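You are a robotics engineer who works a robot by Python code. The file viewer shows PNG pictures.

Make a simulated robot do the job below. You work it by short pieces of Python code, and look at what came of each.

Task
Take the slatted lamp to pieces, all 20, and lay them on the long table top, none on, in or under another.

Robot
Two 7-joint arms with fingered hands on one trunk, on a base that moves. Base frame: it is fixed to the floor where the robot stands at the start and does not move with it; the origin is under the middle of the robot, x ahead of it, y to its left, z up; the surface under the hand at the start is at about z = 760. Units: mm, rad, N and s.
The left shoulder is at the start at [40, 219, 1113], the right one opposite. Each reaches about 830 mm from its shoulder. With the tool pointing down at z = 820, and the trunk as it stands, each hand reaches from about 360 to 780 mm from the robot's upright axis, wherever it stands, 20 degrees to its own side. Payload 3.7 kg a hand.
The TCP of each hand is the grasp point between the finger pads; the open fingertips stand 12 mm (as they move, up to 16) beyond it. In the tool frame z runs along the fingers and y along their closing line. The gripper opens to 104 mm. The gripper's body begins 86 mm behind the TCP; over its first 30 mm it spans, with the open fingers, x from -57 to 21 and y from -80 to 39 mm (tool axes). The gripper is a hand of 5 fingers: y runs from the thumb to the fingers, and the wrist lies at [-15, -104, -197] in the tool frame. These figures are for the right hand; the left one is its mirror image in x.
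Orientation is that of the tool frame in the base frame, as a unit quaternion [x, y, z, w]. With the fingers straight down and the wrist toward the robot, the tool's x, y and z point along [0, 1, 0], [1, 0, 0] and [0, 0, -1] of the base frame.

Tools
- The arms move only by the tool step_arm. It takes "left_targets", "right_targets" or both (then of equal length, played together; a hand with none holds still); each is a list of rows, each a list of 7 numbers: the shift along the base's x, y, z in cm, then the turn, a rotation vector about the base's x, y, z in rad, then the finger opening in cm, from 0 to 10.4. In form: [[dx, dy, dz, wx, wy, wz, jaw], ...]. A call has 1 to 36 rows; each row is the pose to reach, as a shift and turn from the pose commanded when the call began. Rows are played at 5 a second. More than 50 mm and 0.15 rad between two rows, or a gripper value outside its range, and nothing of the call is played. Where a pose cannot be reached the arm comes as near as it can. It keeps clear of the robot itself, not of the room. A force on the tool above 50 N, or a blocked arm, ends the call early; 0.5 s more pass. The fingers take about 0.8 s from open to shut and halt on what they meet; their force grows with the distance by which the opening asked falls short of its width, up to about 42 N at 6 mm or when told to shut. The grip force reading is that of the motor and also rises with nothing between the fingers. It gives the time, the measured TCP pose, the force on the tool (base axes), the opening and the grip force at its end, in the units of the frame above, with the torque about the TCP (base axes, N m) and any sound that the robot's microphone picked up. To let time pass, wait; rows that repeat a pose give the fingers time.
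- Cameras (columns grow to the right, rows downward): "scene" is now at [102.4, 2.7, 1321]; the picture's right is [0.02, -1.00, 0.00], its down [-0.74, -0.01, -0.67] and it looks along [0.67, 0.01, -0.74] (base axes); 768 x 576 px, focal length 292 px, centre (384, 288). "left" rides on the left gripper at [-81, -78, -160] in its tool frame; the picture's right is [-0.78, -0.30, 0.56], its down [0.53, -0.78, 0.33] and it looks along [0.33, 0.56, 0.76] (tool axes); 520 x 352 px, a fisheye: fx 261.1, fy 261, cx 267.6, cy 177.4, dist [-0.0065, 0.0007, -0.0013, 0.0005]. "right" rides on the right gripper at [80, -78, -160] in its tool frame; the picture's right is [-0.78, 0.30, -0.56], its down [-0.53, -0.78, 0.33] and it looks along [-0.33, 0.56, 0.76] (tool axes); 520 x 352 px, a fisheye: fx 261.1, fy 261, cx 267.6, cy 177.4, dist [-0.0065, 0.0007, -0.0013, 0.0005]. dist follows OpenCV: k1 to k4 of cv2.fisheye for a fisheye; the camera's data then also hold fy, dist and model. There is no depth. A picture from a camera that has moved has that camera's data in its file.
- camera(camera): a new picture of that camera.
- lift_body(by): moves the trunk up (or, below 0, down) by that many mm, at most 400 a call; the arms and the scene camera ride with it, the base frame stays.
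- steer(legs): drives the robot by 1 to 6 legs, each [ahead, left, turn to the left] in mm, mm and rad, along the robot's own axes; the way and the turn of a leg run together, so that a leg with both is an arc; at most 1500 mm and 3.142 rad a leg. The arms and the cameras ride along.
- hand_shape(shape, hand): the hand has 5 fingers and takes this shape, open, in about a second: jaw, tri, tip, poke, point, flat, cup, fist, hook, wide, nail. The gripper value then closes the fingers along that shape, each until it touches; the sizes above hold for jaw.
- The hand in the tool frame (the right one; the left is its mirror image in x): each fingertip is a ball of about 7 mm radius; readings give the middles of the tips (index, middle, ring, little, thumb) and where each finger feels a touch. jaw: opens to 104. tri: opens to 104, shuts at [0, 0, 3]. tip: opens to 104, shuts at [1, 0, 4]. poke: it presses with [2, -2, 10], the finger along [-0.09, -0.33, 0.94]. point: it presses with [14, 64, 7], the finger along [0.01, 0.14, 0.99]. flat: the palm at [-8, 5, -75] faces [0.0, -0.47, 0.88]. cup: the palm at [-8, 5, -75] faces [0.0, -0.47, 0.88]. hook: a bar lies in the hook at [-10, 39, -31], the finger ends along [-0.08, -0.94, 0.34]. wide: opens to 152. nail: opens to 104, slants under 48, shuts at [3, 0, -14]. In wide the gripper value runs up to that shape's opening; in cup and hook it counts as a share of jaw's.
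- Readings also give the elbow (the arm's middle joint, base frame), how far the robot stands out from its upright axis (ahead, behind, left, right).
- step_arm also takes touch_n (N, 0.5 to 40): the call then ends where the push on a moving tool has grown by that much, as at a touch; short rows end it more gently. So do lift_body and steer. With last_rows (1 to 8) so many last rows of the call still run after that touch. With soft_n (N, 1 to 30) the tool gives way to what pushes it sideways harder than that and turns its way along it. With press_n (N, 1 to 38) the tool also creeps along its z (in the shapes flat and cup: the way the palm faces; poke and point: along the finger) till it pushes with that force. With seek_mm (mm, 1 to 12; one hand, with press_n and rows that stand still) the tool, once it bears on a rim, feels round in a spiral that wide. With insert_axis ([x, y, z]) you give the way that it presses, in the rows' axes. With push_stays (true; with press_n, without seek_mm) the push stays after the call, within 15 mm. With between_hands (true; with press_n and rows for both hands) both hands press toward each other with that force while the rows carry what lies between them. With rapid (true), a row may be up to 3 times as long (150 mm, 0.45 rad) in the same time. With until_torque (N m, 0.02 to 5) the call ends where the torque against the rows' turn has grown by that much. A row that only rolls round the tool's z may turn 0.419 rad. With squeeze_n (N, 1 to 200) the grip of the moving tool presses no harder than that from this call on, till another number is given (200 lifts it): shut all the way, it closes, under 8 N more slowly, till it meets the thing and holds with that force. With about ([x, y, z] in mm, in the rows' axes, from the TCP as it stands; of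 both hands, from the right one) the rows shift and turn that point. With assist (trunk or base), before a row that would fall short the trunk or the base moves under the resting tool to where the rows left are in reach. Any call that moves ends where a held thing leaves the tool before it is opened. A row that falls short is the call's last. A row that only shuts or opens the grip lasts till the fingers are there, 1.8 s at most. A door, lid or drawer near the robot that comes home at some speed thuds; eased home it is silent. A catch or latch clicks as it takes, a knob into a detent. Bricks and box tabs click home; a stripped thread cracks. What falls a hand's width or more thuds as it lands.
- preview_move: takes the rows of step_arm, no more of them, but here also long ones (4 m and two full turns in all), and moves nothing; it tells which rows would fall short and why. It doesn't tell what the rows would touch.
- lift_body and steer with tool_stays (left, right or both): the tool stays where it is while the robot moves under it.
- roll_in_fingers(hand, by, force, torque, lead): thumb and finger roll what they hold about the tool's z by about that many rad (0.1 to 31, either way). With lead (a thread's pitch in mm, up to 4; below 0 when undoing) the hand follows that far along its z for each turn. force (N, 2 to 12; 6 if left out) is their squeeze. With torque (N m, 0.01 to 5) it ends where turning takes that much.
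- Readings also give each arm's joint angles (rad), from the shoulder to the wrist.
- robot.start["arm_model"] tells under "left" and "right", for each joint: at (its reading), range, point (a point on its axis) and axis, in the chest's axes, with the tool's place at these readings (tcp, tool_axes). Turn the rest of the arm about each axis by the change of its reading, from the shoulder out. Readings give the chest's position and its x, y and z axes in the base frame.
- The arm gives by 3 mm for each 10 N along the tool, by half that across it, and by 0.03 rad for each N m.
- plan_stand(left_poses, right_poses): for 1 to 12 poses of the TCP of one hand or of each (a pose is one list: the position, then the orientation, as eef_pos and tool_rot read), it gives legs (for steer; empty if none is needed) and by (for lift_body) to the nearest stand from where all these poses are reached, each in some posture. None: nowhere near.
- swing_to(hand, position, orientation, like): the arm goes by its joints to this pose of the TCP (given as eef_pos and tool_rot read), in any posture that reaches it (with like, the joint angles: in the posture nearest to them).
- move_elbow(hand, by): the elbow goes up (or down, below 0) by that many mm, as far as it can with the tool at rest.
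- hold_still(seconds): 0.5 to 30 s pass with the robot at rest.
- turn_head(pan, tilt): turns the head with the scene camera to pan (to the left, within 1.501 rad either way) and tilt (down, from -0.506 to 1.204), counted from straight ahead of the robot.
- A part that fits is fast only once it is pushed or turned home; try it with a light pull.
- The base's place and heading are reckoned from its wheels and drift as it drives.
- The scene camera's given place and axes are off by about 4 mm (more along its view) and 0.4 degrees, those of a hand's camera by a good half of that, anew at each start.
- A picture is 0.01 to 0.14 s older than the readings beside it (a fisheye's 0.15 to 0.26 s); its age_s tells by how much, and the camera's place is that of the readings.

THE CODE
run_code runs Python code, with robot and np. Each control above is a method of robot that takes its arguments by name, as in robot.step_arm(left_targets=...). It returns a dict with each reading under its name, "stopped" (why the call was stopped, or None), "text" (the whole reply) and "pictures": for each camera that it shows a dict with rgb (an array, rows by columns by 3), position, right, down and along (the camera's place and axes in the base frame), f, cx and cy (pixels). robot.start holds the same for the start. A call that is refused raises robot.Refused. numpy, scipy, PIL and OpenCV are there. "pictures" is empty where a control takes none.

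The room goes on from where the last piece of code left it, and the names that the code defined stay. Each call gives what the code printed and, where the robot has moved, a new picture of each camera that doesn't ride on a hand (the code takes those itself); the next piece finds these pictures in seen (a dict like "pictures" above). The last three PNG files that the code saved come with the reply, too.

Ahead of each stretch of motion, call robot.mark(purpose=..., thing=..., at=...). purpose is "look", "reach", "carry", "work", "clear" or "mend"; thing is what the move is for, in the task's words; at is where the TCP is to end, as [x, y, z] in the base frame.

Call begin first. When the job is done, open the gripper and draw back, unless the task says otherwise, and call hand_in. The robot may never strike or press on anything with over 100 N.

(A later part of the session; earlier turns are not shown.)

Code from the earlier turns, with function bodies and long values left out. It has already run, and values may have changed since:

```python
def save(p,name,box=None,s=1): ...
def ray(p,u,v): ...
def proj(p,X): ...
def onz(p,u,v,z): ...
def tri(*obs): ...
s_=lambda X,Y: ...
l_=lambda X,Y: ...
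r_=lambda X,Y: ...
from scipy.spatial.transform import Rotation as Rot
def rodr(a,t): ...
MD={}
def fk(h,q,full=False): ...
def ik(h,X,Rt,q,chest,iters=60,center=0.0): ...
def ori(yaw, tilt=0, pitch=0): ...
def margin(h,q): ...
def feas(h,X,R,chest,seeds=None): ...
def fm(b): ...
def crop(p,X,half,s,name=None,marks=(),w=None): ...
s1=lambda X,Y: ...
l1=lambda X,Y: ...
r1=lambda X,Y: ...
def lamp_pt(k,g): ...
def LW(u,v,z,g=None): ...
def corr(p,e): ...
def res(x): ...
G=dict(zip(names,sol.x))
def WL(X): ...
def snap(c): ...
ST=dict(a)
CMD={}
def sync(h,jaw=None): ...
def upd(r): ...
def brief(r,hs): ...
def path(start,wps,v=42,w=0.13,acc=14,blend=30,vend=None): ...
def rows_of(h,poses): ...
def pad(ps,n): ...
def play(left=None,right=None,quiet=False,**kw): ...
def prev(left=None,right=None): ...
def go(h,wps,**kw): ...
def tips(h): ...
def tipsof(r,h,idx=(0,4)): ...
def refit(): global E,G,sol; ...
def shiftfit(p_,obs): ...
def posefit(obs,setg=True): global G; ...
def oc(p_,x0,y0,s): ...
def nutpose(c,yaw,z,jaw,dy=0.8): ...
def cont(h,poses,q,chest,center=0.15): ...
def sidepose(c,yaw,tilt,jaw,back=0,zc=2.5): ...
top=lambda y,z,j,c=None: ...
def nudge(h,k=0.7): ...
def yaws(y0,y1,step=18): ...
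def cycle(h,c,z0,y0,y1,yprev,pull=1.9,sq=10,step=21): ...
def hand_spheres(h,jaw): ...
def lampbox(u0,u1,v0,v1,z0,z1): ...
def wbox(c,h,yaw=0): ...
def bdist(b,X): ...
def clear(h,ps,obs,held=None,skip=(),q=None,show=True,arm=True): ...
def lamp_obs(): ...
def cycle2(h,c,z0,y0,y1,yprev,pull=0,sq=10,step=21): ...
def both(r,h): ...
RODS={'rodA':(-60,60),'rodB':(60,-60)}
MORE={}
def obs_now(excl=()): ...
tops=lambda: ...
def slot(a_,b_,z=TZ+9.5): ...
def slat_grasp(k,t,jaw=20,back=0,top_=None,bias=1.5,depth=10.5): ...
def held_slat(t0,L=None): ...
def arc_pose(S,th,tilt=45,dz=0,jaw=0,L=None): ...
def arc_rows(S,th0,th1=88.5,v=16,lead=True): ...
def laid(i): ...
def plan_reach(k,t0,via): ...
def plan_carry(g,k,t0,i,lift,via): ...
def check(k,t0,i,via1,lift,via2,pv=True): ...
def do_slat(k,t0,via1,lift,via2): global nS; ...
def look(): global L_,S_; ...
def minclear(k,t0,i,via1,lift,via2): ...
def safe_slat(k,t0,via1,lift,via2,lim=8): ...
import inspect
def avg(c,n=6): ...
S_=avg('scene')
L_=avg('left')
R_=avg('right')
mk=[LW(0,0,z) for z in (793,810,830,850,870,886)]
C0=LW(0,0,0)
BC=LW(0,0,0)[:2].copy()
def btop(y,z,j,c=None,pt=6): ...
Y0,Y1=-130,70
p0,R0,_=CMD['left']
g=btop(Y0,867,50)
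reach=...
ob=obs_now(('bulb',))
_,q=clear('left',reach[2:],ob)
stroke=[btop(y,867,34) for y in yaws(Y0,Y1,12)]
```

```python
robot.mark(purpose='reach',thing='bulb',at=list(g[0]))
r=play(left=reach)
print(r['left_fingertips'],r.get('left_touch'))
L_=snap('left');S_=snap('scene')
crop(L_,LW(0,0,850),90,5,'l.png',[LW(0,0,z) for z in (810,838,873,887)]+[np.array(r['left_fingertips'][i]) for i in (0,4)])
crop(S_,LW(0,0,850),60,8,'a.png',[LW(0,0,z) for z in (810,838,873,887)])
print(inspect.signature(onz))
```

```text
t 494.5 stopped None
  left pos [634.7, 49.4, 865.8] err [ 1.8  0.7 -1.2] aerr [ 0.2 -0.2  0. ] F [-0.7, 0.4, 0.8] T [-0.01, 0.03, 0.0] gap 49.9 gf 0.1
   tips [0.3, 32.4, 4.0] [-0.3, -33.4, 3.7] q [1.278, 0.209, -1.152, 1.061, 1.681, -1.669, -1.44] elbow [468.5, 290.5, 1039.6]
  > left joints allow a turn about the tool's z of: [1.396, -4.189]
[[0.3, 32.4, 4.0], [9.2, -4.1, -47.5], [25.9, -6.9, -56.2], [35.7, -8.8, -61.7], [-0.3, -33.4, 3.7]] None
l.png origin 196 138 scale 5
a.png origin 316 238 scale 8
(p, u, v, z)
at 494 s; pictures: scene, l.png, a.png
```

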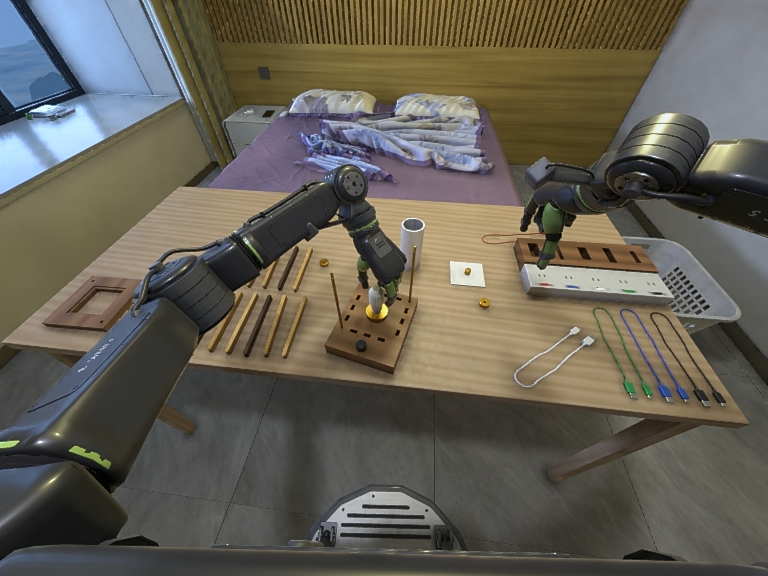

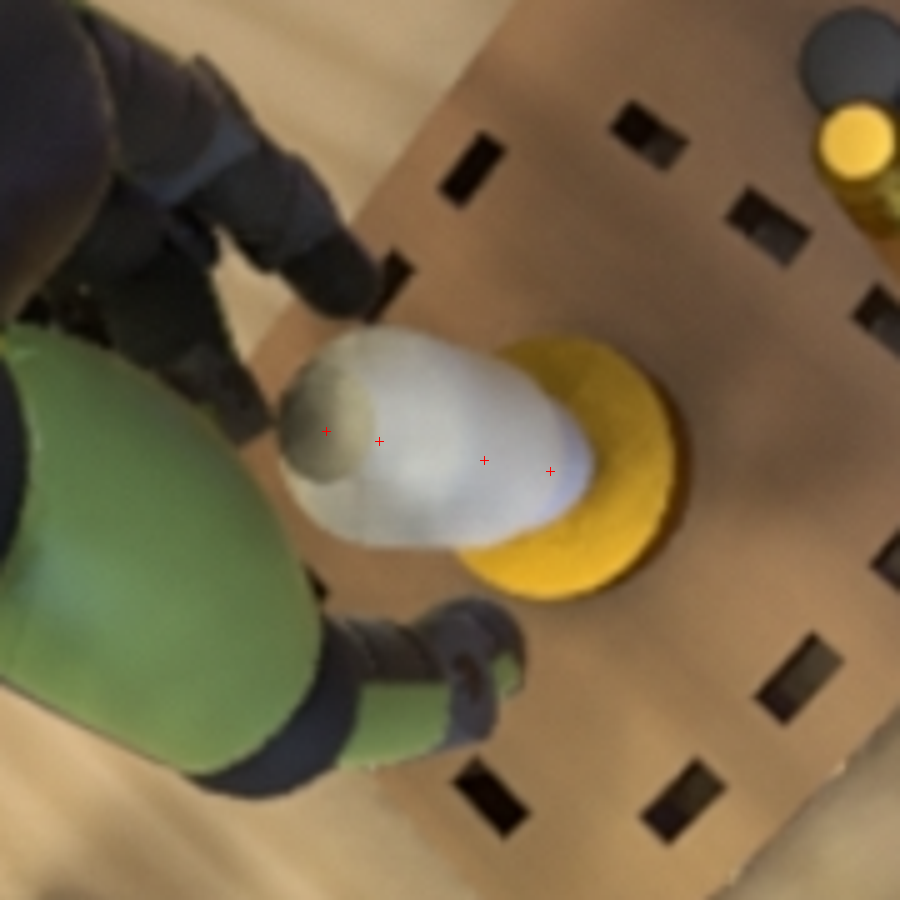

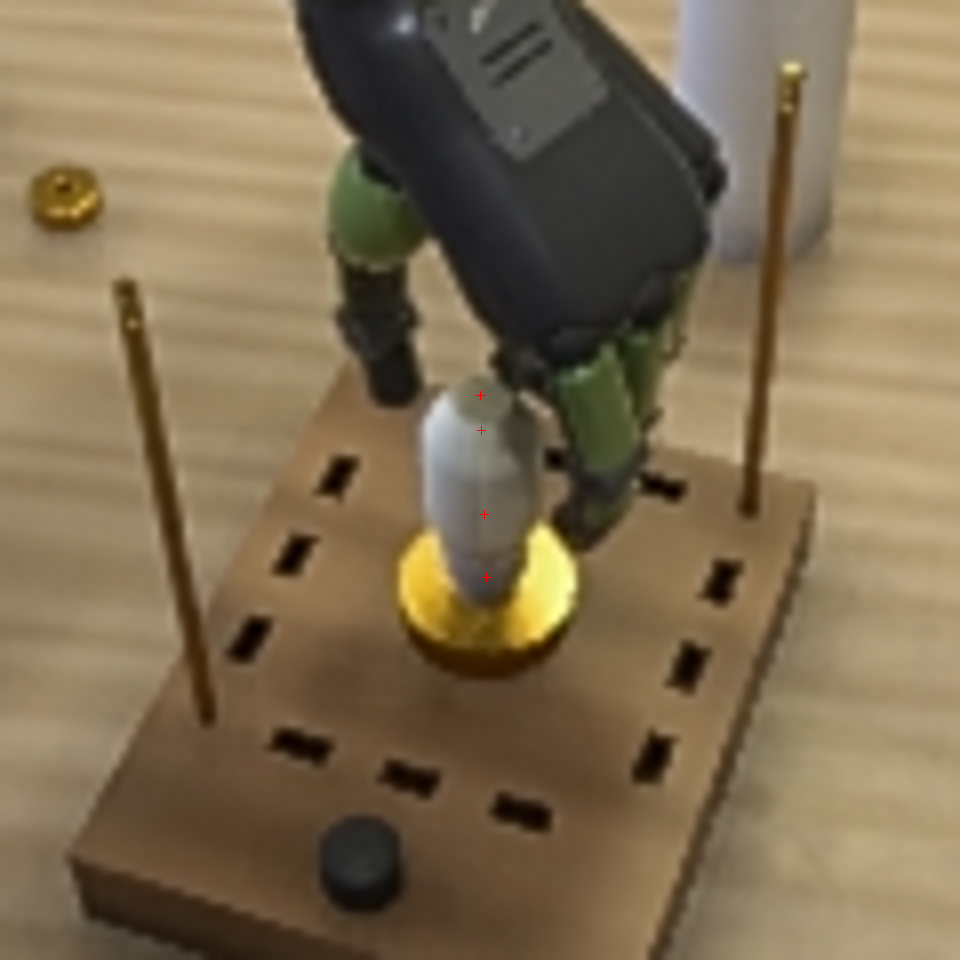

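```python
BC=np.array([632.3,50.3])
def btop(y,z,j,c=None,pt=6):
    c=BC if c is None else c;R=ori(y,0,pt);o=R@np.array([0,0,3.]);return (np.array([c[0]-o[0],c[1]-o[1],z]),R,j)
robot.mark(purpose='work',thing='bulb',at=list(btop(Y0,867,0)[0]))
r=play(left=[btop(Y0,867,40,BC-[0.6,0.2]),btop(Y0,867,0,BC-[0.6,0.2])],squeeze_n=9)
print(r.get('left_touch'))
if both(r,'left') and np.linalg.norm(r['left_contact_force'])<4:
    r=play(left=[btop(Y0+a,867,0) for a in (2,4,6,8,11,14,17,20,23,26)],until_torque=0.12)
    print(r.get('left_touch'))
L_=snap('left');crop(L_,LW(0,0,850),90,5,'l.png',[LW(0,0,z) for z in (810,838,873,887)]+[LW(-92.3,0.5,809.4)]);
```

```text
t 496.3 stopped None
  left pos [631.6, 49.6, 866.3] err [ 0.1 -0.3 -0.7] aerr [ 0.2 -0.2  0. ] F [-2.5, -1.1, 0.2] T [-0.05, 0.05, -0.03] gap 25.8 gf 9.3
   tips [0.1, 20.3, 3.6] [-0.5, -21.1, 2.9] q [1.274, 0.215, -1.15, 1.073, 1.682, -1.669, -1.436] elbow [471.0, 292.0, 1038.7]
  > left_touch: [[-0.3, 15.9, 5.8], -, -, -, [-1.0, -15.8, 1.6]]
  > left joints allow a turn about the tool's z of: [1.571, -4.189]
[[-0.3, 15.9, 5.8], None, None, None, [-1.0, -15.8, 1.6]]
t 499.7 stopped stopped in row 7 (left hand): the torque grew by the amount asked; the commanded pose is now the measured one
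  left pos [631.8, 49.2, 866.1] err [-0.4 -0.8 -0.9] aerr [  0.2   0.  -11.3] F [-1.5, -1.6, -0.4] T [-0.05, 0.07, -0.12] gap 26.9 gf 9.1
   tips [0.1, 20.3, 3.6] [-0.5, -21.1, 2.9] q [1.248, 0.286, -1.147, 1.196, 1.655, -1.541, -1.171] elbow [465.9, 313.8, 1032.1]
  > left_touch: [[-0.7, 15.0, 4.0], -, -, -, [0.0, -16.5, 1.6]]
  > left joints allow a turn about the tool's z of: [1.571, -4.014]
  > stopped in row 7 (left hand): the torque grew by the amount asked; the commanded pose is now the measured one
[[-0.7, 15.0, 4.0], None, None, None, [0.0, -16.5, 1.6]]
l.png origin 194 142 scale 5
at 500 s; pictures: scene, l.png
```

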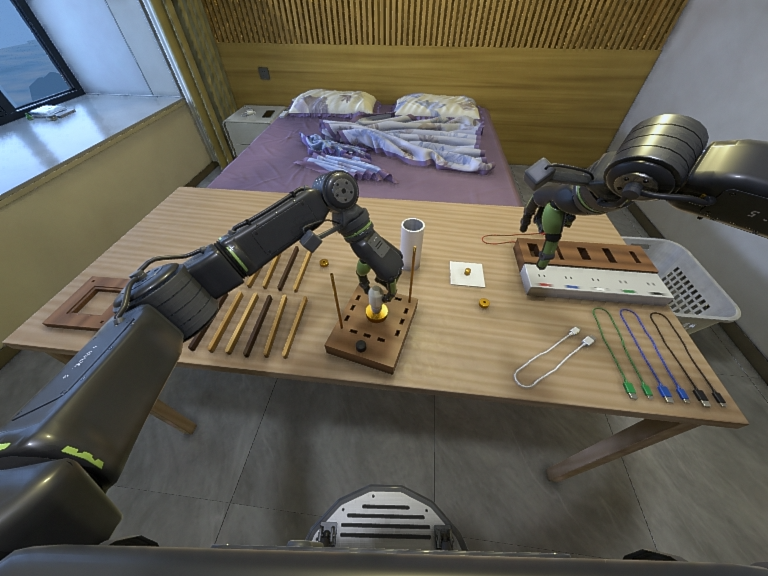

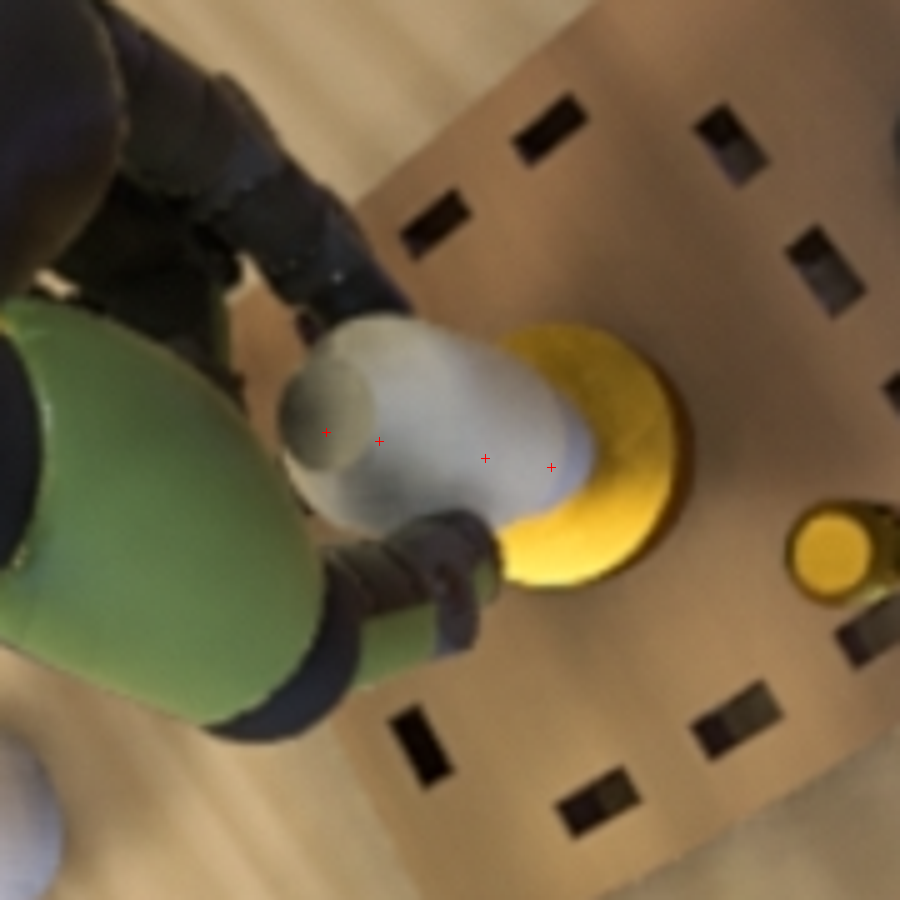

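```python
Yc=Y0+14.7
r=play(left=[btop(Yc,867.5,0,BC+[0.6,0.0]),btop(Yc,868.5,0,BC+[0.6,0.0]),btop(Yc,868.5,0,BC+[0.6,0.0]),btop(Yc,868.5,0,BC+[0.6,0.0])])
print(r.get('left_touch'),r.get('left_mean force'))
S_=avg('scene');cs=[LW(u,v,793) for u in (-111.2,76.6) for v in (-76.7,76.7)]+[LW(-92.3,0.5,809.4)]+[LW(u,v,965) for u,v in RODS.values()]
crop(S_,LW(0,0,820),62,8,'a.png',cs);
```

```text
t 500.6 stopped None
  left pos [632.0, 49.9, 866.7] err [-0.8 -0.1 -1.8] aerr [ 0.2  0.  -0.2] F [-2.7, -2.4, -3.5] T [0.01, 0.05, -0.09] gap 27.3 gf 9.1
   tips [0.1, 20.3, 3.6] [-0.5, -21.1, 2.9] q [1.25, 0.286, -1.147, 1.194, 1.656, -1.543, -1.173] elbow [465.9, 313.8, 1032.1]
  > left_mean force: [-1.78, -1.86, -2.9]
  > left_touch: [[0.0, 16.2, 3.8], -, -, -, [-0.1, -15.1, 1.5]]
  > right_mean force: [0.23, 0.54, 0.39]
  > left joints allow a turn about the tool's z of: [1.571, -4.014]
[[0.0, 16.2, 3.8], None, None, None, [-0.1, -15.1, 1.5]] [-1.78, -1.86, -2.9]
a.png origin 314 245 scale 8
at 501 s; pictures: scene, a.png
```

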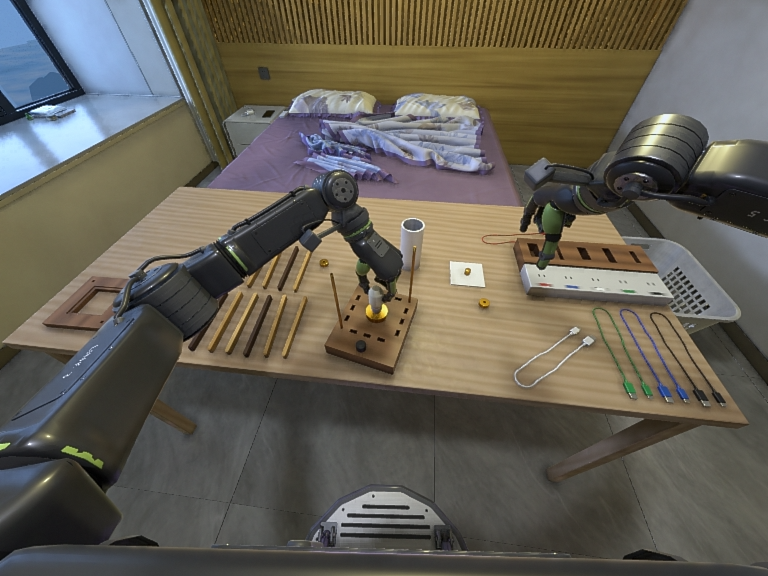

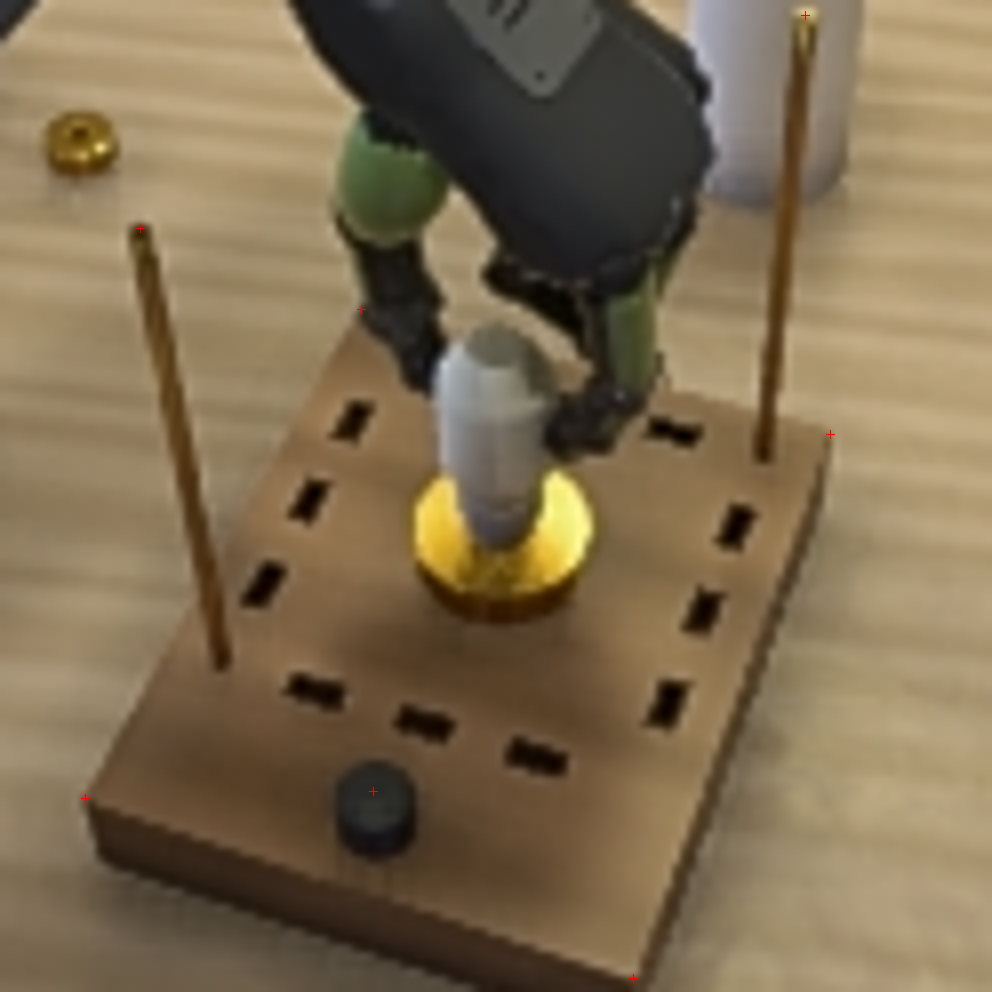

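```python
chest=np.array(ST['chest position']);qR=np.array(ST['right_joint angles']);print(qR,MD['right']['rng'].T, chest)
# left-hand sweep as spheres
LS=[]
for y in range(-130,71,10):
    p_,R,_=btop(y,867,50);S=hand_spheres('left',50);LS.append(np.c_[p_+S[:,:3]@R.T,S[:,3]])
    LS.append(np.array([[*(p_+R@np.array([15,-104,-197.])+np.array([-0.6,0.7,0.2])*d),55] for d in (50,100)]))
LS=np.vstack(LS)
def hh(h,pose,SS):
    S=hand_spheres(h,max(pose[2],6));C=pose[0]+S[:,:3]@pose[1].T
    return (np.linalg.norm(C[:,None]-SS[None,:,:3],axis=2)-S[:,3][:,None]-SS[None,:,3]).min()
ob=obs_now();res=[]
for (u,v) in [(-85,-55),(-45,-45),(-16,-46)]:
  for yaw in (-30,-15,0,15,30,45):
    for tilt in (0,15,30,40):
      for pit in (0,-15,-30):
        R=ori(yaw,tilt,pit);P=LW(u,v,793+12);pose=(P,R,0)
        o,_=clear('right',[pose],ob,skip=(0,4,1,5),show=False,arm=False);m=min(v_[0] for v_ in o.values())
        d=hh('right',pose,LS)
        if m>12 and d>20:
            f=np.linspace(0,1,7)[1:];rv=Rot.from_matrix(R@CMD['right'][1].T).as_rotvec()
            c=cont('right',[(CMD['right'][0]+a*(P-CMD['right'][0]),Rot.from_rotvec(a*rv).as_matrix()@CMD['right'][1]) for a in f],qR,chest)
            if c[-1][1]<2 and c[-1][2]<0.02:res.append((round(margin('right',c[-1][0]),2),u,v,yaw,tilt,pit,m,round(d),c[-1][3][3].round(0)))
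for x in sorted(res,key=lambda t:-t[0])[:30]:print(x)
```

```text
[ 1.972  1.042 -1.817  1.951 -1.873  1.194 -2.159] [[-1.15192 -0.40143 -2.56563  0.03491 -2.86234 -2.00713 -3.00197]
 [ 2.96706  2.56563  2.56563  2.51327  2.86234  2.00713  3.00197]] [ 131.3   22.2 1120.3]
(np.float64(0.56), -85, -55, 45, 30, -30, 18.6, 26, array([ 376., -416., 1017.]))
(np.float64(0.5), -85, -55, 30, 40, -30, 16.1, 34, array([ 316., -419.,  947.]))
(np.float64(0.46), -85, -55, -30, 15, 0, 28.6, 23, array([ 485., -233., 1120.]))
(np.float64(0.34), -85, -55, -15, 0, -15, 25.3, 21, array([ 484., -163., 1144.]))
(np.float64(0.3), -85, -55, -30, 15, -15, 24.6, 35, array([ 484., -161., 1137.]))
(np.float64(0.25), -85, -55, 30, 30, -30, 16.4, 35, array([ 278., -402.,  903.]))
(np.float64(0.23), -85, -55, 45, 15, -30, 18.9, 28, array([ 316., -412.,  937.]))
(np.float64(0.22), -85, -55, -30, 0, -15, 25.0, 22, array([ 477., -127., 1151.]))
(np.float64(0.2), -85, -55, 0, 0, -15, 24.5, 21, array([ 486., -223., 1114.]))
(np.float64(0.17), -85, -55, 15, 40, -15, 17.6, 29, array([ 279., -391.,  893.]))
(np.float64(0.16), -85, -55, 15, 40, -30, 12.4, 43, array([ 213., -363.,  853.]))
(np.float64(0.14), -85, -55, -15, 0, -30, 17.9, 37, array([ 472., -102., 1135.]))
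(np.float64(0.13), -85, -55, -15, 15, -30, 16.5, 45, array([ 482., -143., 1121.]))
(np.float64(0.12), -85, -55, -30, 30, -15, 22.2, 50, array([ 487., -196., 1109.]))
(np.float64(0.12), -85, -55, -15, 15, -15, 24.0, 31, array([ 484., -233., 1098.]))
(np.float64(0.11), -85, -55, -30, 15, -30, 17.3, 46, array([ 470.,  -95., 1129.]))
(np.float64(0.11), -85, -55, 0, 0, -30, 16.4, 39, array([ 484., -152., 1125.]))
(np.float64(0.1), -85, -55, -30, 30, 0, 23.6, 32, array([ 468., -287., 1059.]))
(np.float64(0.07), -85, -55, 30, 15, -15, 23.9, 20, array([ 360., -390.,  954.]))
(np.float64(0.06), -85, -55, -30, 30, -30, 15.3, 56, array([ 476., -115., 1113.]))
(np.float64(0.06), -85, -55, 0, 30, 0, 23.5, 23, array([ 380., -376.,  963.]))
(np.float64(0.04), -85, -55, -30, 0, -30, 17.3, 34, array([ 461.,  -74., 1133.]))
(np.float64(0.04), -85, -55, 0, 40, 0, 18.6, 31, array([ 320., -384.,  911.]))
(np.float64(0.03), -85, -55, -30, 40, 0, 19.7, 51, array([ 485., -224., 1149.]))
(np.float64(0.03), -85, -55, -30, 40, -15, 19.6, 58, array([ 484., -160., 1136.]))
(np.float64(0.03), -85, -55, -15, 30, 0, 23.5, 33, array([ 460., -320., 1083.]))
(np.float64(0.03), -85, -55, 0, 15, -15, 22.6, 26, array([ 479., -190., 1193.]))
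(np.float64(0.03), -85, -55, 0, 40, -15, 17.0, 40, array([ 132., -178.,  806.]))
(np.float64(0.03), -85, -55, 15, 0, -15, 23.1, 22, array([ 481., -259., 1127.]))
(np.float64(0.03), -85, -55, 15, 30, -15, 20.8, 27, array([ 279., -368.,  876.]))
at 501 s; pictures: none, as the robot has not moved
```

```python
def armsph(h,pose,q):
    q,e,an,pp=ik(h,pose[0],pose[1],q,chest,center=0.1);S=hand_spheres(h,max(pose[2],6))
    A=np.c_[pose[0]+S[:,:3]@pose[1].T,S[:,3]]
    B=np.array([[*(pp[3]+(pp[5]-pp[3])*t),r_] for t,r_ in ((0,65),(.25,55),(.5,50),(.75,50),(1,55))])
    return np.vstack([A,B]),q
def dss(A,B):return (np.linalg.norm(A[:,None,:3]-B[None,:,:3],axis=2)-A[:,3][:,None]-B[None,:,3]).min()
RH=ori(43,28,-28);HP=LW(-85,-55,793+22)
rr=go('right',[((590,-150,930),ori(28,18,-18),10),(HP+[0,-8,25],RH,0),(HP,RH,0,14)])
_,qh=clear('right',rr,obs_now())
A,_=armsph('right',rr[-1],qh);print('wrist',A[-1],'elbow',A[-5])
q=np.array(ST['left_joint angles']);out=[]
for y in range(-115,71,15):
    B,q=armsph('left',btop(y,867,40),q);out.append((y,round(dss(A,B))))
print(out)
prev(right=rr);
```

```text
clear 14 [((7.9, 13, 4), 'base'), ((28.2, 13, 0), 'knob'), ((39.9, 13, 4), 'table'), ((42.1, 13, 12), 'bulb'), ((45.4, 13, 1), 'sock'), ((65.8, 10, 13), 'rodB')] jm 0.38 ikerr 0.0
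wrist [ 481.33613543 -169.0129095   913.50313738   55.        ] elbow [ 358.80467882 -421.84774787  998.34290644   65.        ]
[(-115, 30), (-100, 36), (-85, 43), (-70, 51), (-55, 59), (-40, 57), (-25, 48), (-10, 39), (5, 33), (20, 28), (35, 28), (50, 28), (65, 32)]
preview 14 rows: every row is in reach
right fingertips at the last pose, as now bent (base frame): [[566.0, 57.0, 834.0], [539.0, -11.0, 845.0], [550.0, -26.0, 843.0], [558.0, -37.0, 843.0], [502.0, -3.0, 788.0]]
at 501 s; pictures: scene
```

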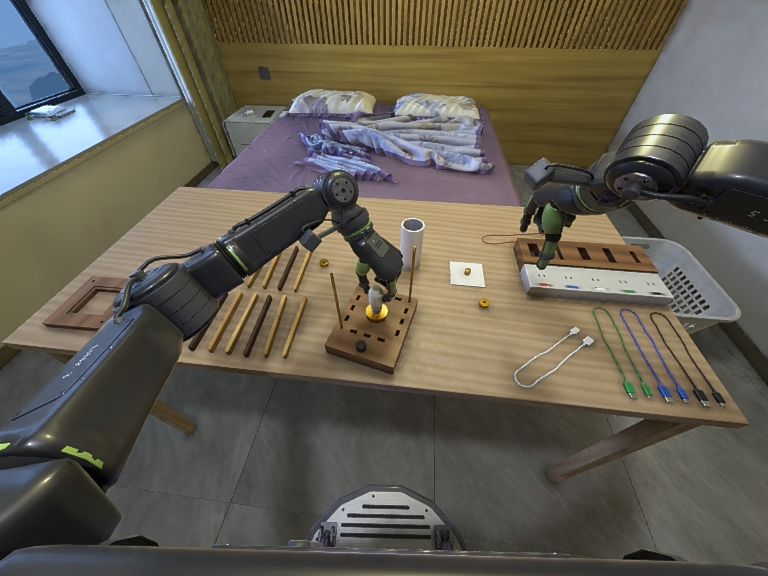

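```python
rr=go('right',[((590,-150,930),ori(28,18,-18),12),(HP+[0,-8,25],RH,2),(HP,RH,2,14)])
robot.mark(purpose='reach',thing='lamp base',at=list(HP))
r=play(right=rr,left=[btop(Yc,866.8,0,BC+[0.2,-0.3])])
print(r['right_fingertips'])
if not r['stopped']:
    robot.mark(purpose='work',thing='lamp base',at=list(HP-[0,0,10]))
    r=upd(robot.step_arm(right_targets=rows_of('right',go('right',[(HP-[0,0,16],None,2)],v=3)),touch_n=4));sync('right',2);brief(r,['right'])
    if r['stopped']:
        r=upd(robot.step_arm(right_targets=[[0,0,0,0,0,0,0.2]]*4,press_n=10,insert_axis=[0,0,-1],push_stays=True));sync('right',2);brief(r,['right','left'])
S_=snap('scene');crop(S_,LW(0,0,820),62,8,'a.png',cs);
```

```text
t 504.6 stopped None
  left pos [631.7, 49.9, 866.7] err [-0.7  0.2 -0.1] aerr [ 0.1  0.  -0. ] F [-1.6, -1.8, -0.3] T [-0.06, 0.04, -0.1] gap 25.2 gf 9.3
   tips [0.1, 20.3, 3.6] [-1.2, -21.3, 2.8] q [1.248, 0.286, -1.145, 1.194, 1.656, -1.541, -1.171] elbow [465.9, 313.8, 1032.1]
  right pos [532.8, 26.0, 814.8] err [-1.1  1.2 -0.2] aerr [ 0.2  0.1 -0.1] F [-0.1, -0.8, 1.3] T [0.01, -0.01, 0.0] gap 6.3 gf 12.0
   tips [1.9, 3.9, 2.5] [0.2, -4.5, 0.8] q [1.009, 0.846, -1.606, 1.948, -2.346, 0.075, -2.431] elbow [357.3, -418.4, 1000.0]
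  > left_touch: [[0.1, 15.6, 4.9], -, -, -, [-2.0, -14.7, 2.0]]
  > left joints allow a turn about the tool's z of: [1.571, -4.014]
  > right joints allow a turn about the tool's z of: [6.283, -1.745]
[[1.9, 3.9, 2.5], [-8.9, -2.4, -57.5], [-24.7, -5.4, -64.8], [-36.9, -6.6, -70.8], [0.2, -4.5, 0.8]]
t 506.1 stopped stopped in row 5 (right hand): the force on the tool changed by as much as was asked; the commanded pose now lies on the row's line, as far along as the tool got
  right pos [534.5, 26.0, 808.3] err [0. 0. 0.] aerr [0. 0. 0.] F [0.0, 0.6, 2.4] T [-0.03, 0.0, 0.02] gap 5.9 gf 12.2
   tips [2.5, 5.1, 1.9] [0.4, -3.9, 1.2] q [0.998, 0.843, -1.609, 1.936, -2.351, 0.065, -2.436] elbow [354.4, -419.0, 999.0]
  > left_touch: [[-0.1, 16.2, 5.5], -, -, -, [0.3, -16.2, 1.9]]
  > right joints allow a turn about the tool's z of: [6.283, -1.745]
  > stopped in row 5 (right hand): the force on the tool changed by as much as was asked; the commanded pose now lies on the row's line, as far along as the tool got
t 507.2 stopped None
  right pos [534.7, 24.8, 806.4] err [0. 0. 0.] aerr [0. 0. 0.] F [-2.0, -2.4, 9.0] T [-0.02, -0.02, 0.01] gap 6.3 gf 11.8
   tips [2.3, 6.0, 3.2] [1.7, -2.9, -0.4] q [0.997, 0.841, -1.613, 1.927, -2.353, 0.051, -2.44] elbow [356.3, -416.9, 997.3]
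  left pos [631.2, 49.8, 866.5] err [-1.2  0.1 -0.3] aerr [ 0.1 -0.1  0.1] F [-1.1, -1.5, -0.2] T [0.01, 0.01, -0.07] gap 26.0 gf 8.2
   tips [0.1, 20.3, 3.6] [0.2, -21.0, 3.6] q [1.248, 0.286, -1.147, 1.194, 1.655, -1.541, -1.171] elbow [465.9, 313.8, 1032.1]
  > left_mean force: [-0.71, -0.8, 0.1]
  > left_touch: [[0.0, 16.0, 5.0], -, -, -, [-0.8, -16.2, 2.0]]
  > right_mean force: [-1.27, -1.86, 7.02]
  > right_still pressing with: 10
  > right joints allow a turn about the tool's z of: [6.283, -1.745]
a.png origin 314 245 scale 8
at 507 s; pictures: scene, a.png
```

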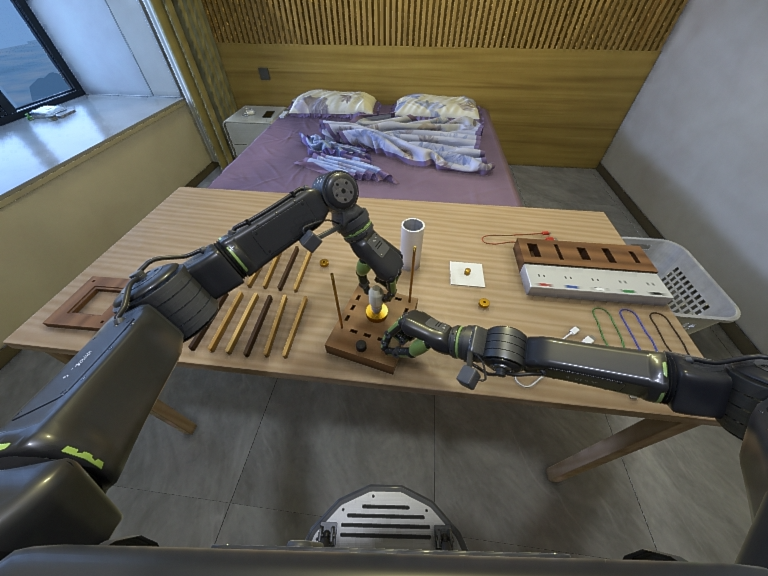

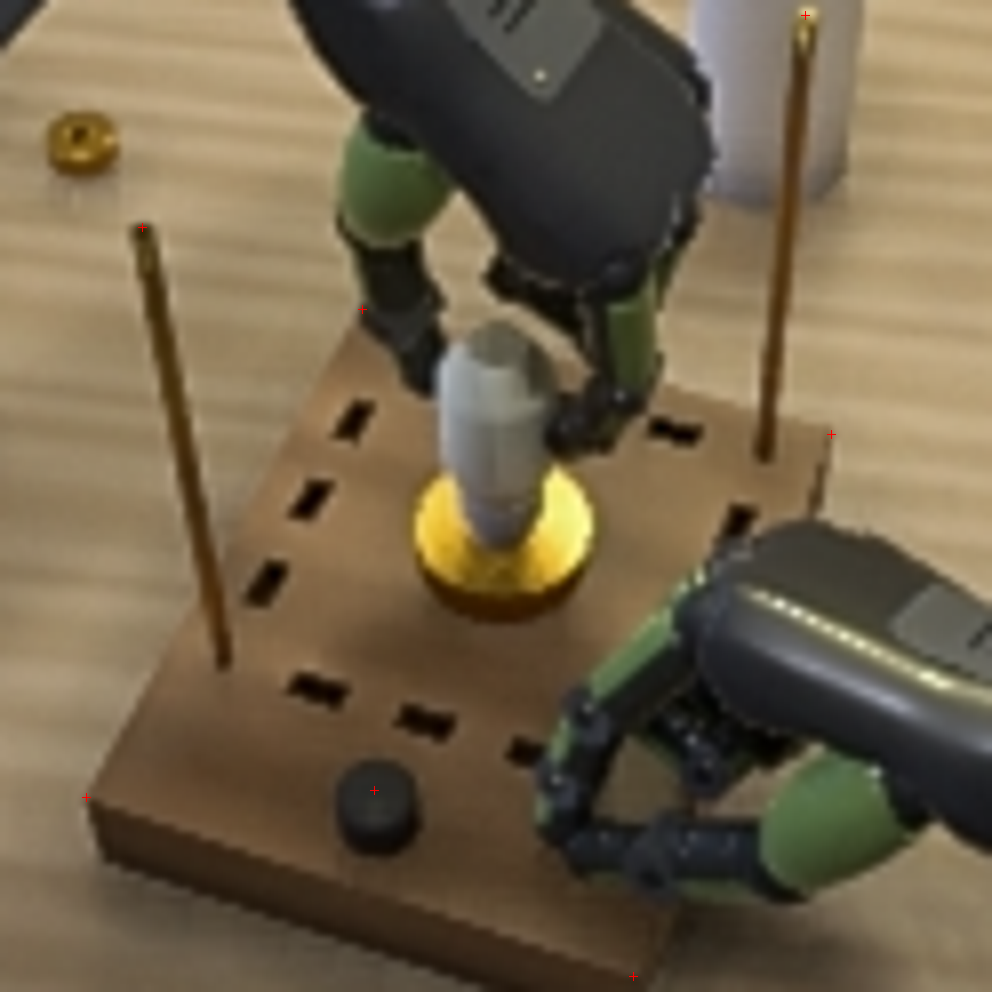

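```python
robot.mark(purpose='work',thing='bulb',at=list(btop(Yc+40,867,0)[0]))
BC=np.array([632.2,50.0])
for ys in ([0,0,2,5,8,11],[14,18,22,26,30]):
    r=play(left=[btop(Yc+a,866.8,0) for a in ys],squeeze_n=15,until_torque=0.22)
    print('right F',r['right_contact_force'],r['right_wrist_torque'])
    if r['stopped'] or not both(r,'left'):break
S_=snap('scene');crop(S_,LW(0,0,820),62,8,'a.png',cs);
```

```text
t 508.8 stopped None
  left pos [630.9, 48.9, 865.5] err [-1.2 -0.8 -1.3] aerr [ 0.2  0.  -0.3] F [-1.5, -0.2, 0.2] T [-0.08, 0.03, -0.11] gap 25.8 gf 14.9
   tips [-0.3, 19.5, 4.5] [2.1, -21.0, 2.1] q [1.222, 0.333, -1.134, 1.286, 1.602, -1.457, -0.963] elbow [458.5, 330.1, 1025.5]
  > left_touch: [[0.5, 14.9, 4.1], -, -, -, [1.3, -15.7, 1.7]]
  > right_still pressing with: 10
  > left joints allow a turn about the tool's z of: [1.222, -4.014]
right F [-1.2, -2.0, 8.7] [0.04, 0.03, 0.0]
t 510.2 stopped None
  left pos [631.6, 49.6, 867.6] err [-0.6 -0.1  0.8] aerr [-0.  -0.1 -0.1] F [1.3, -1.0, -0.4] T [-0.06, -0.01, -0.04] gap 25.8 gf 15.1
   tips [-0.3, 19.5, 4.5] [0.4, -20.9, 2.0] q [1.189, 0.405, -1.129, 1.443, 1.47, -1.332, -0.579] elbow [448.0, 351.5, 1018.6]
  > left_touch: [[-0.3, 15.0, 4.4], -, -, -, [0.3, -15.6, 2.2]]
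  > right_still pressing with: 10
  > left joints allow a turn about the tool's z of: [1.396, -3.84]
right F [-2.3, -2.3, 9.5] [-0.04, 0.0, 0.0]
a.png origin 314 245 scale 8
at 510 s; pictures: scene, a.png
```

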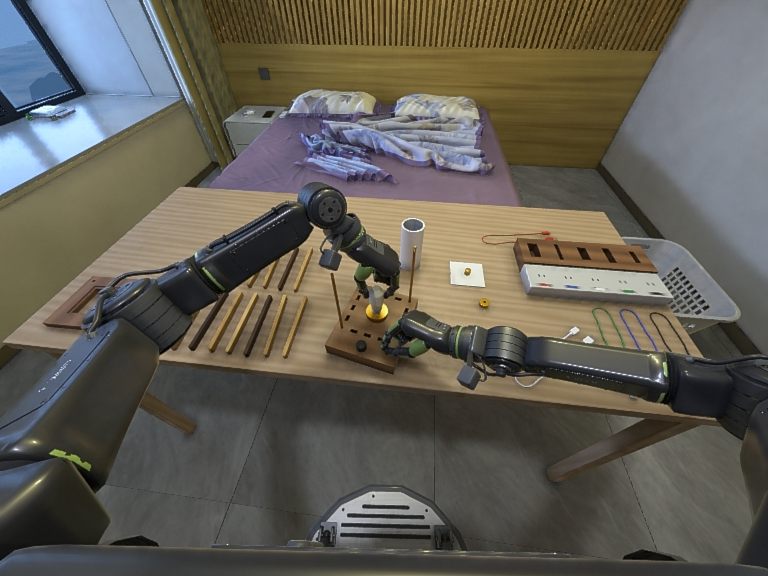

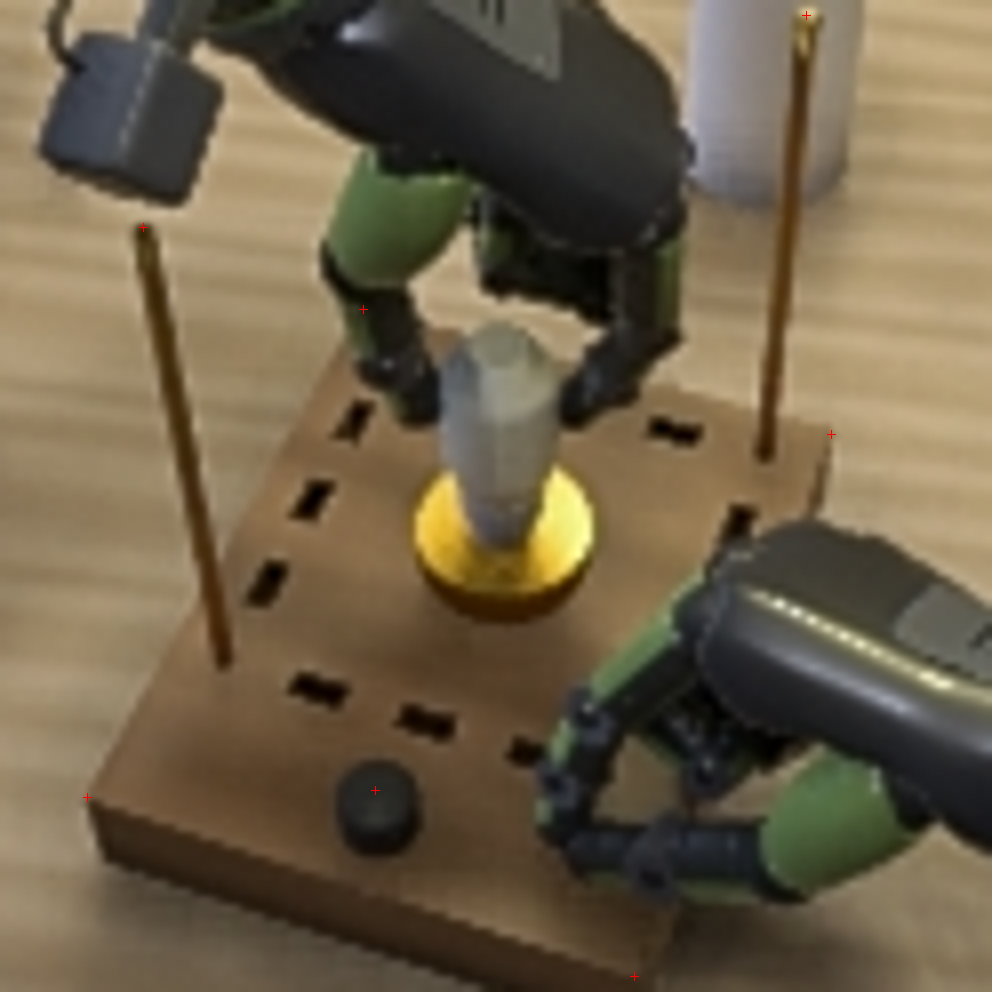

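```python
Yn=Yc+30;zb=866.9
def stroke(y0,y1,z0,lead,pull=1.7,step=16):
    yf=yaws(y0,y1,step);rows=[btop(y,z0+lead*(y-y0)/360+(pull if i==len(yf)-1 else 0),0) for i,y in enumerate(yf)]
    return rows+[rows[-1]]*2
def rep(r,h='left'):print(r['t'],r[h+'_eef_pos'],'F',r[h+'_contact_force'],r.get(h+'_mean force'),'T',r[h+'_wrist_torque'][2],'gap',r[h+'_finger_gap'],r.get(h+'_touch'),'| right',r['right_contact_force'],r.get('right_still pressing with'),[l for l in r['text'].split('\n') if 'sound' in l or 'hear' in l])
robot.mark(purpose='work',thing='bulb',at=list(btop(70,869,0)[0]))
r=play(left=stroke(Yn,70,zb,2.5,step=13),squeeze_n=9,quiet=True);rep(r);print(r['left_joint angles'])
S_=snap('scene');crop(S_,LW(0,0,820),62,8,'a.png',cs);
L_=snap('left');crop(L_,LW(0,0,850),90,5,'l.png',[LW(0,0,z) for z in (810,838,873,887)]);
```

```text
513.7 [631.8, 50.5, 869.3] F [2.3, 0.0, -3.5] [1.47, -0.16, -2.44] T -0.01 gap 24.5 [[0.4, 15.6, 4.3], None, None, None, [-0.1, -16.5, 1.5]] | right [-0.7, -2.3, 9.6] 10 []
[1.417, 0.094, -1.508, 1.374, 1.059, -2.012, 2.416]
a.png origin 314 245 scale 8
l.png origin 197 140 scale 5
at 514 s; pictures: scene, a.png, l.png
```

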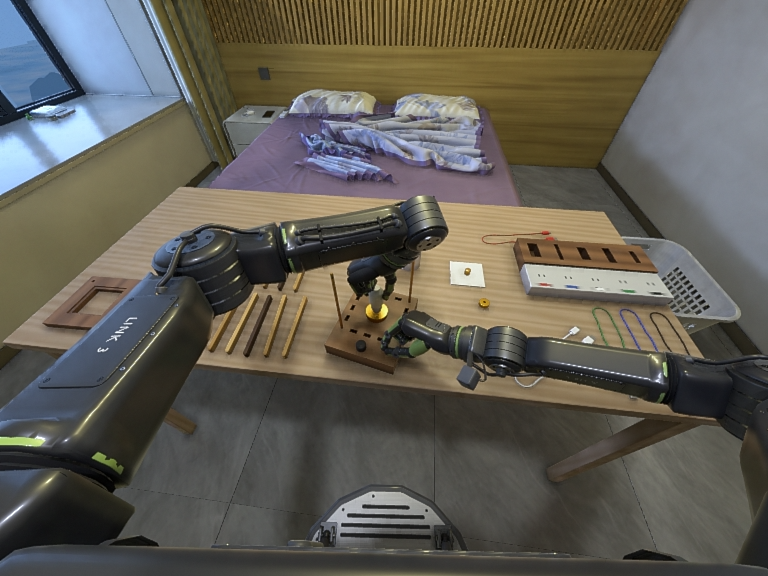

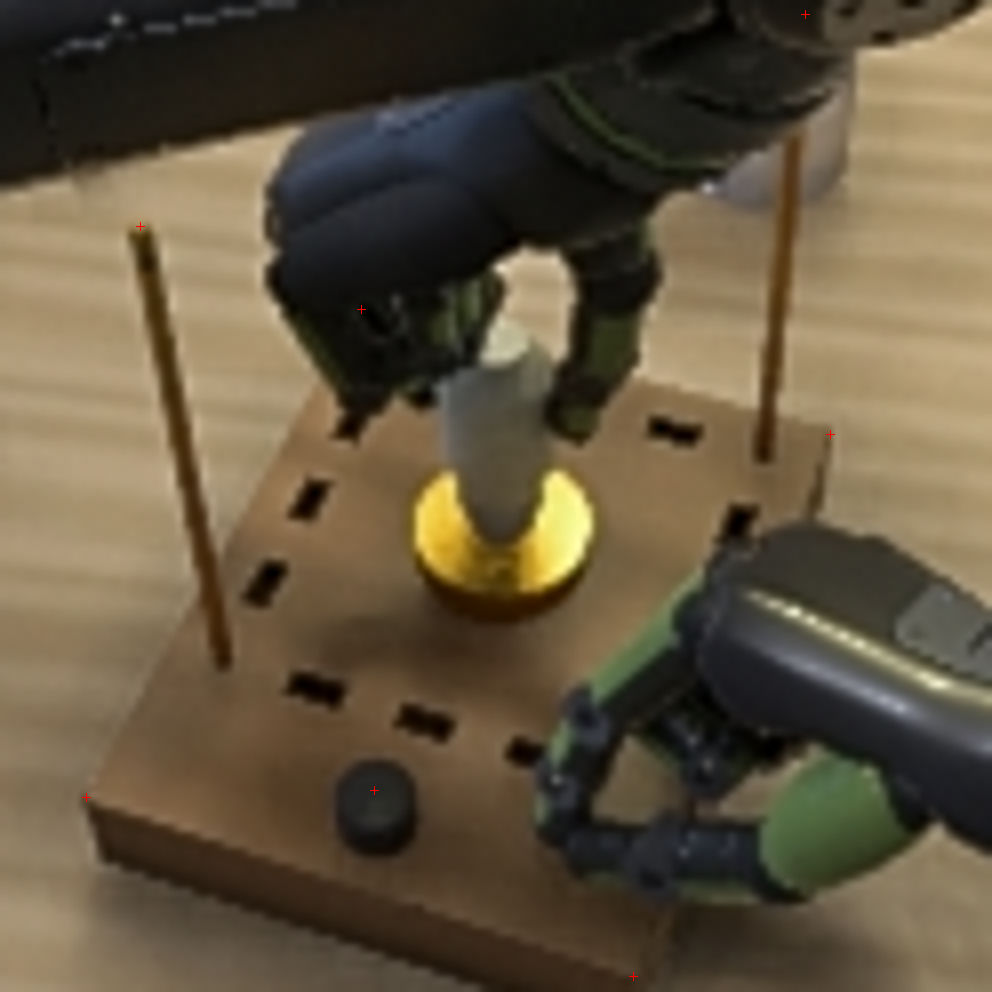

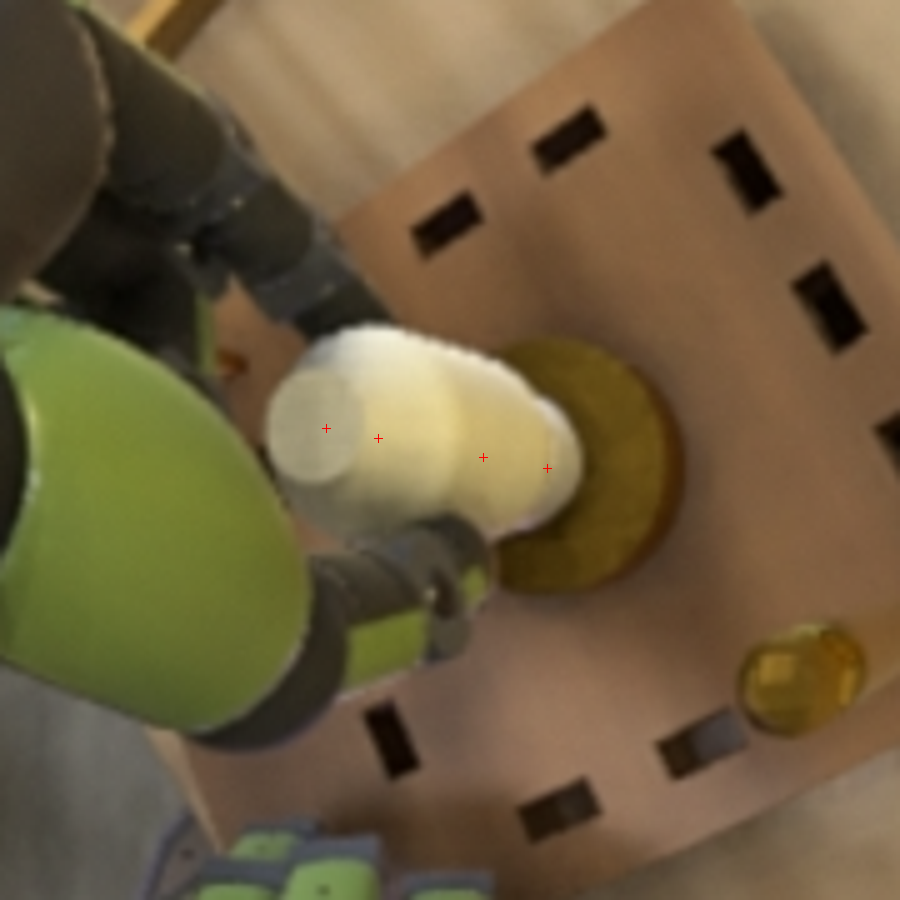

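```python
BC=np.array([632.4,50.0]);zb=867.0+1.4;yprev=70;Y0,Y1=-130,62
def bcycle(zb,yprev,lead=2.6):
    p0,R_,_=CMD['left'];yb=yaws(yprev,Y0,21)
    rows=[(p0,R_,48)]+[btop(y,zb,48 if i<len(yb)-2 else 43) for i,y in enumerate(yb)]+[btop(Y0,zb,0)]+stroke(Y0,Y1,zb,lead,step=20)
    r=play(left=rows,squeeze_n=9,quiet=True);rep(r);return r
for k in range(2):
    r=bcycle(zb,yprev);yprev=Y1;zb+=1.39
    if r['stopped'] or not both(r,'left') or r['left_mean force'][2]>-1.2:break
S_=snap('scene');crop(S_,LW(0,0,820),62,8,'a.png',cs);
L_=snap('left');crop(L_,LW(0,0,850),90,5,'l.png',[LW(0,0,z) for z in (810,838,873,887,zb+20)]);
```

```text
521.8 [632.2, 50.7, 871.3] F [1.5, 0.0, -2.2] [0.9, 0.17, -2.12] T -0.04 gap 25.7 [[0.8, 15.3, 4.7], None, None, None, [-0.3, -15.3, 2.2]] | right [-1.8, -1.6, 9.4] 10 []
529.1 [633.0, 50.7, 871.8] F [0.5, 2.1, -1.9] [0.14, 2.37, -2.43] T -0.04 gap 24.2 [[1.1, 14.9, 4.7], None, None, None, [-1.0, -15.5, 2.5]] | right [-0.5, -4.3, 9.3] 10 []
a.png origin 314 246 scale 8
l.png origin 197 140 scale 5
at 529 s; pictures: scene, a.png, l.png
```

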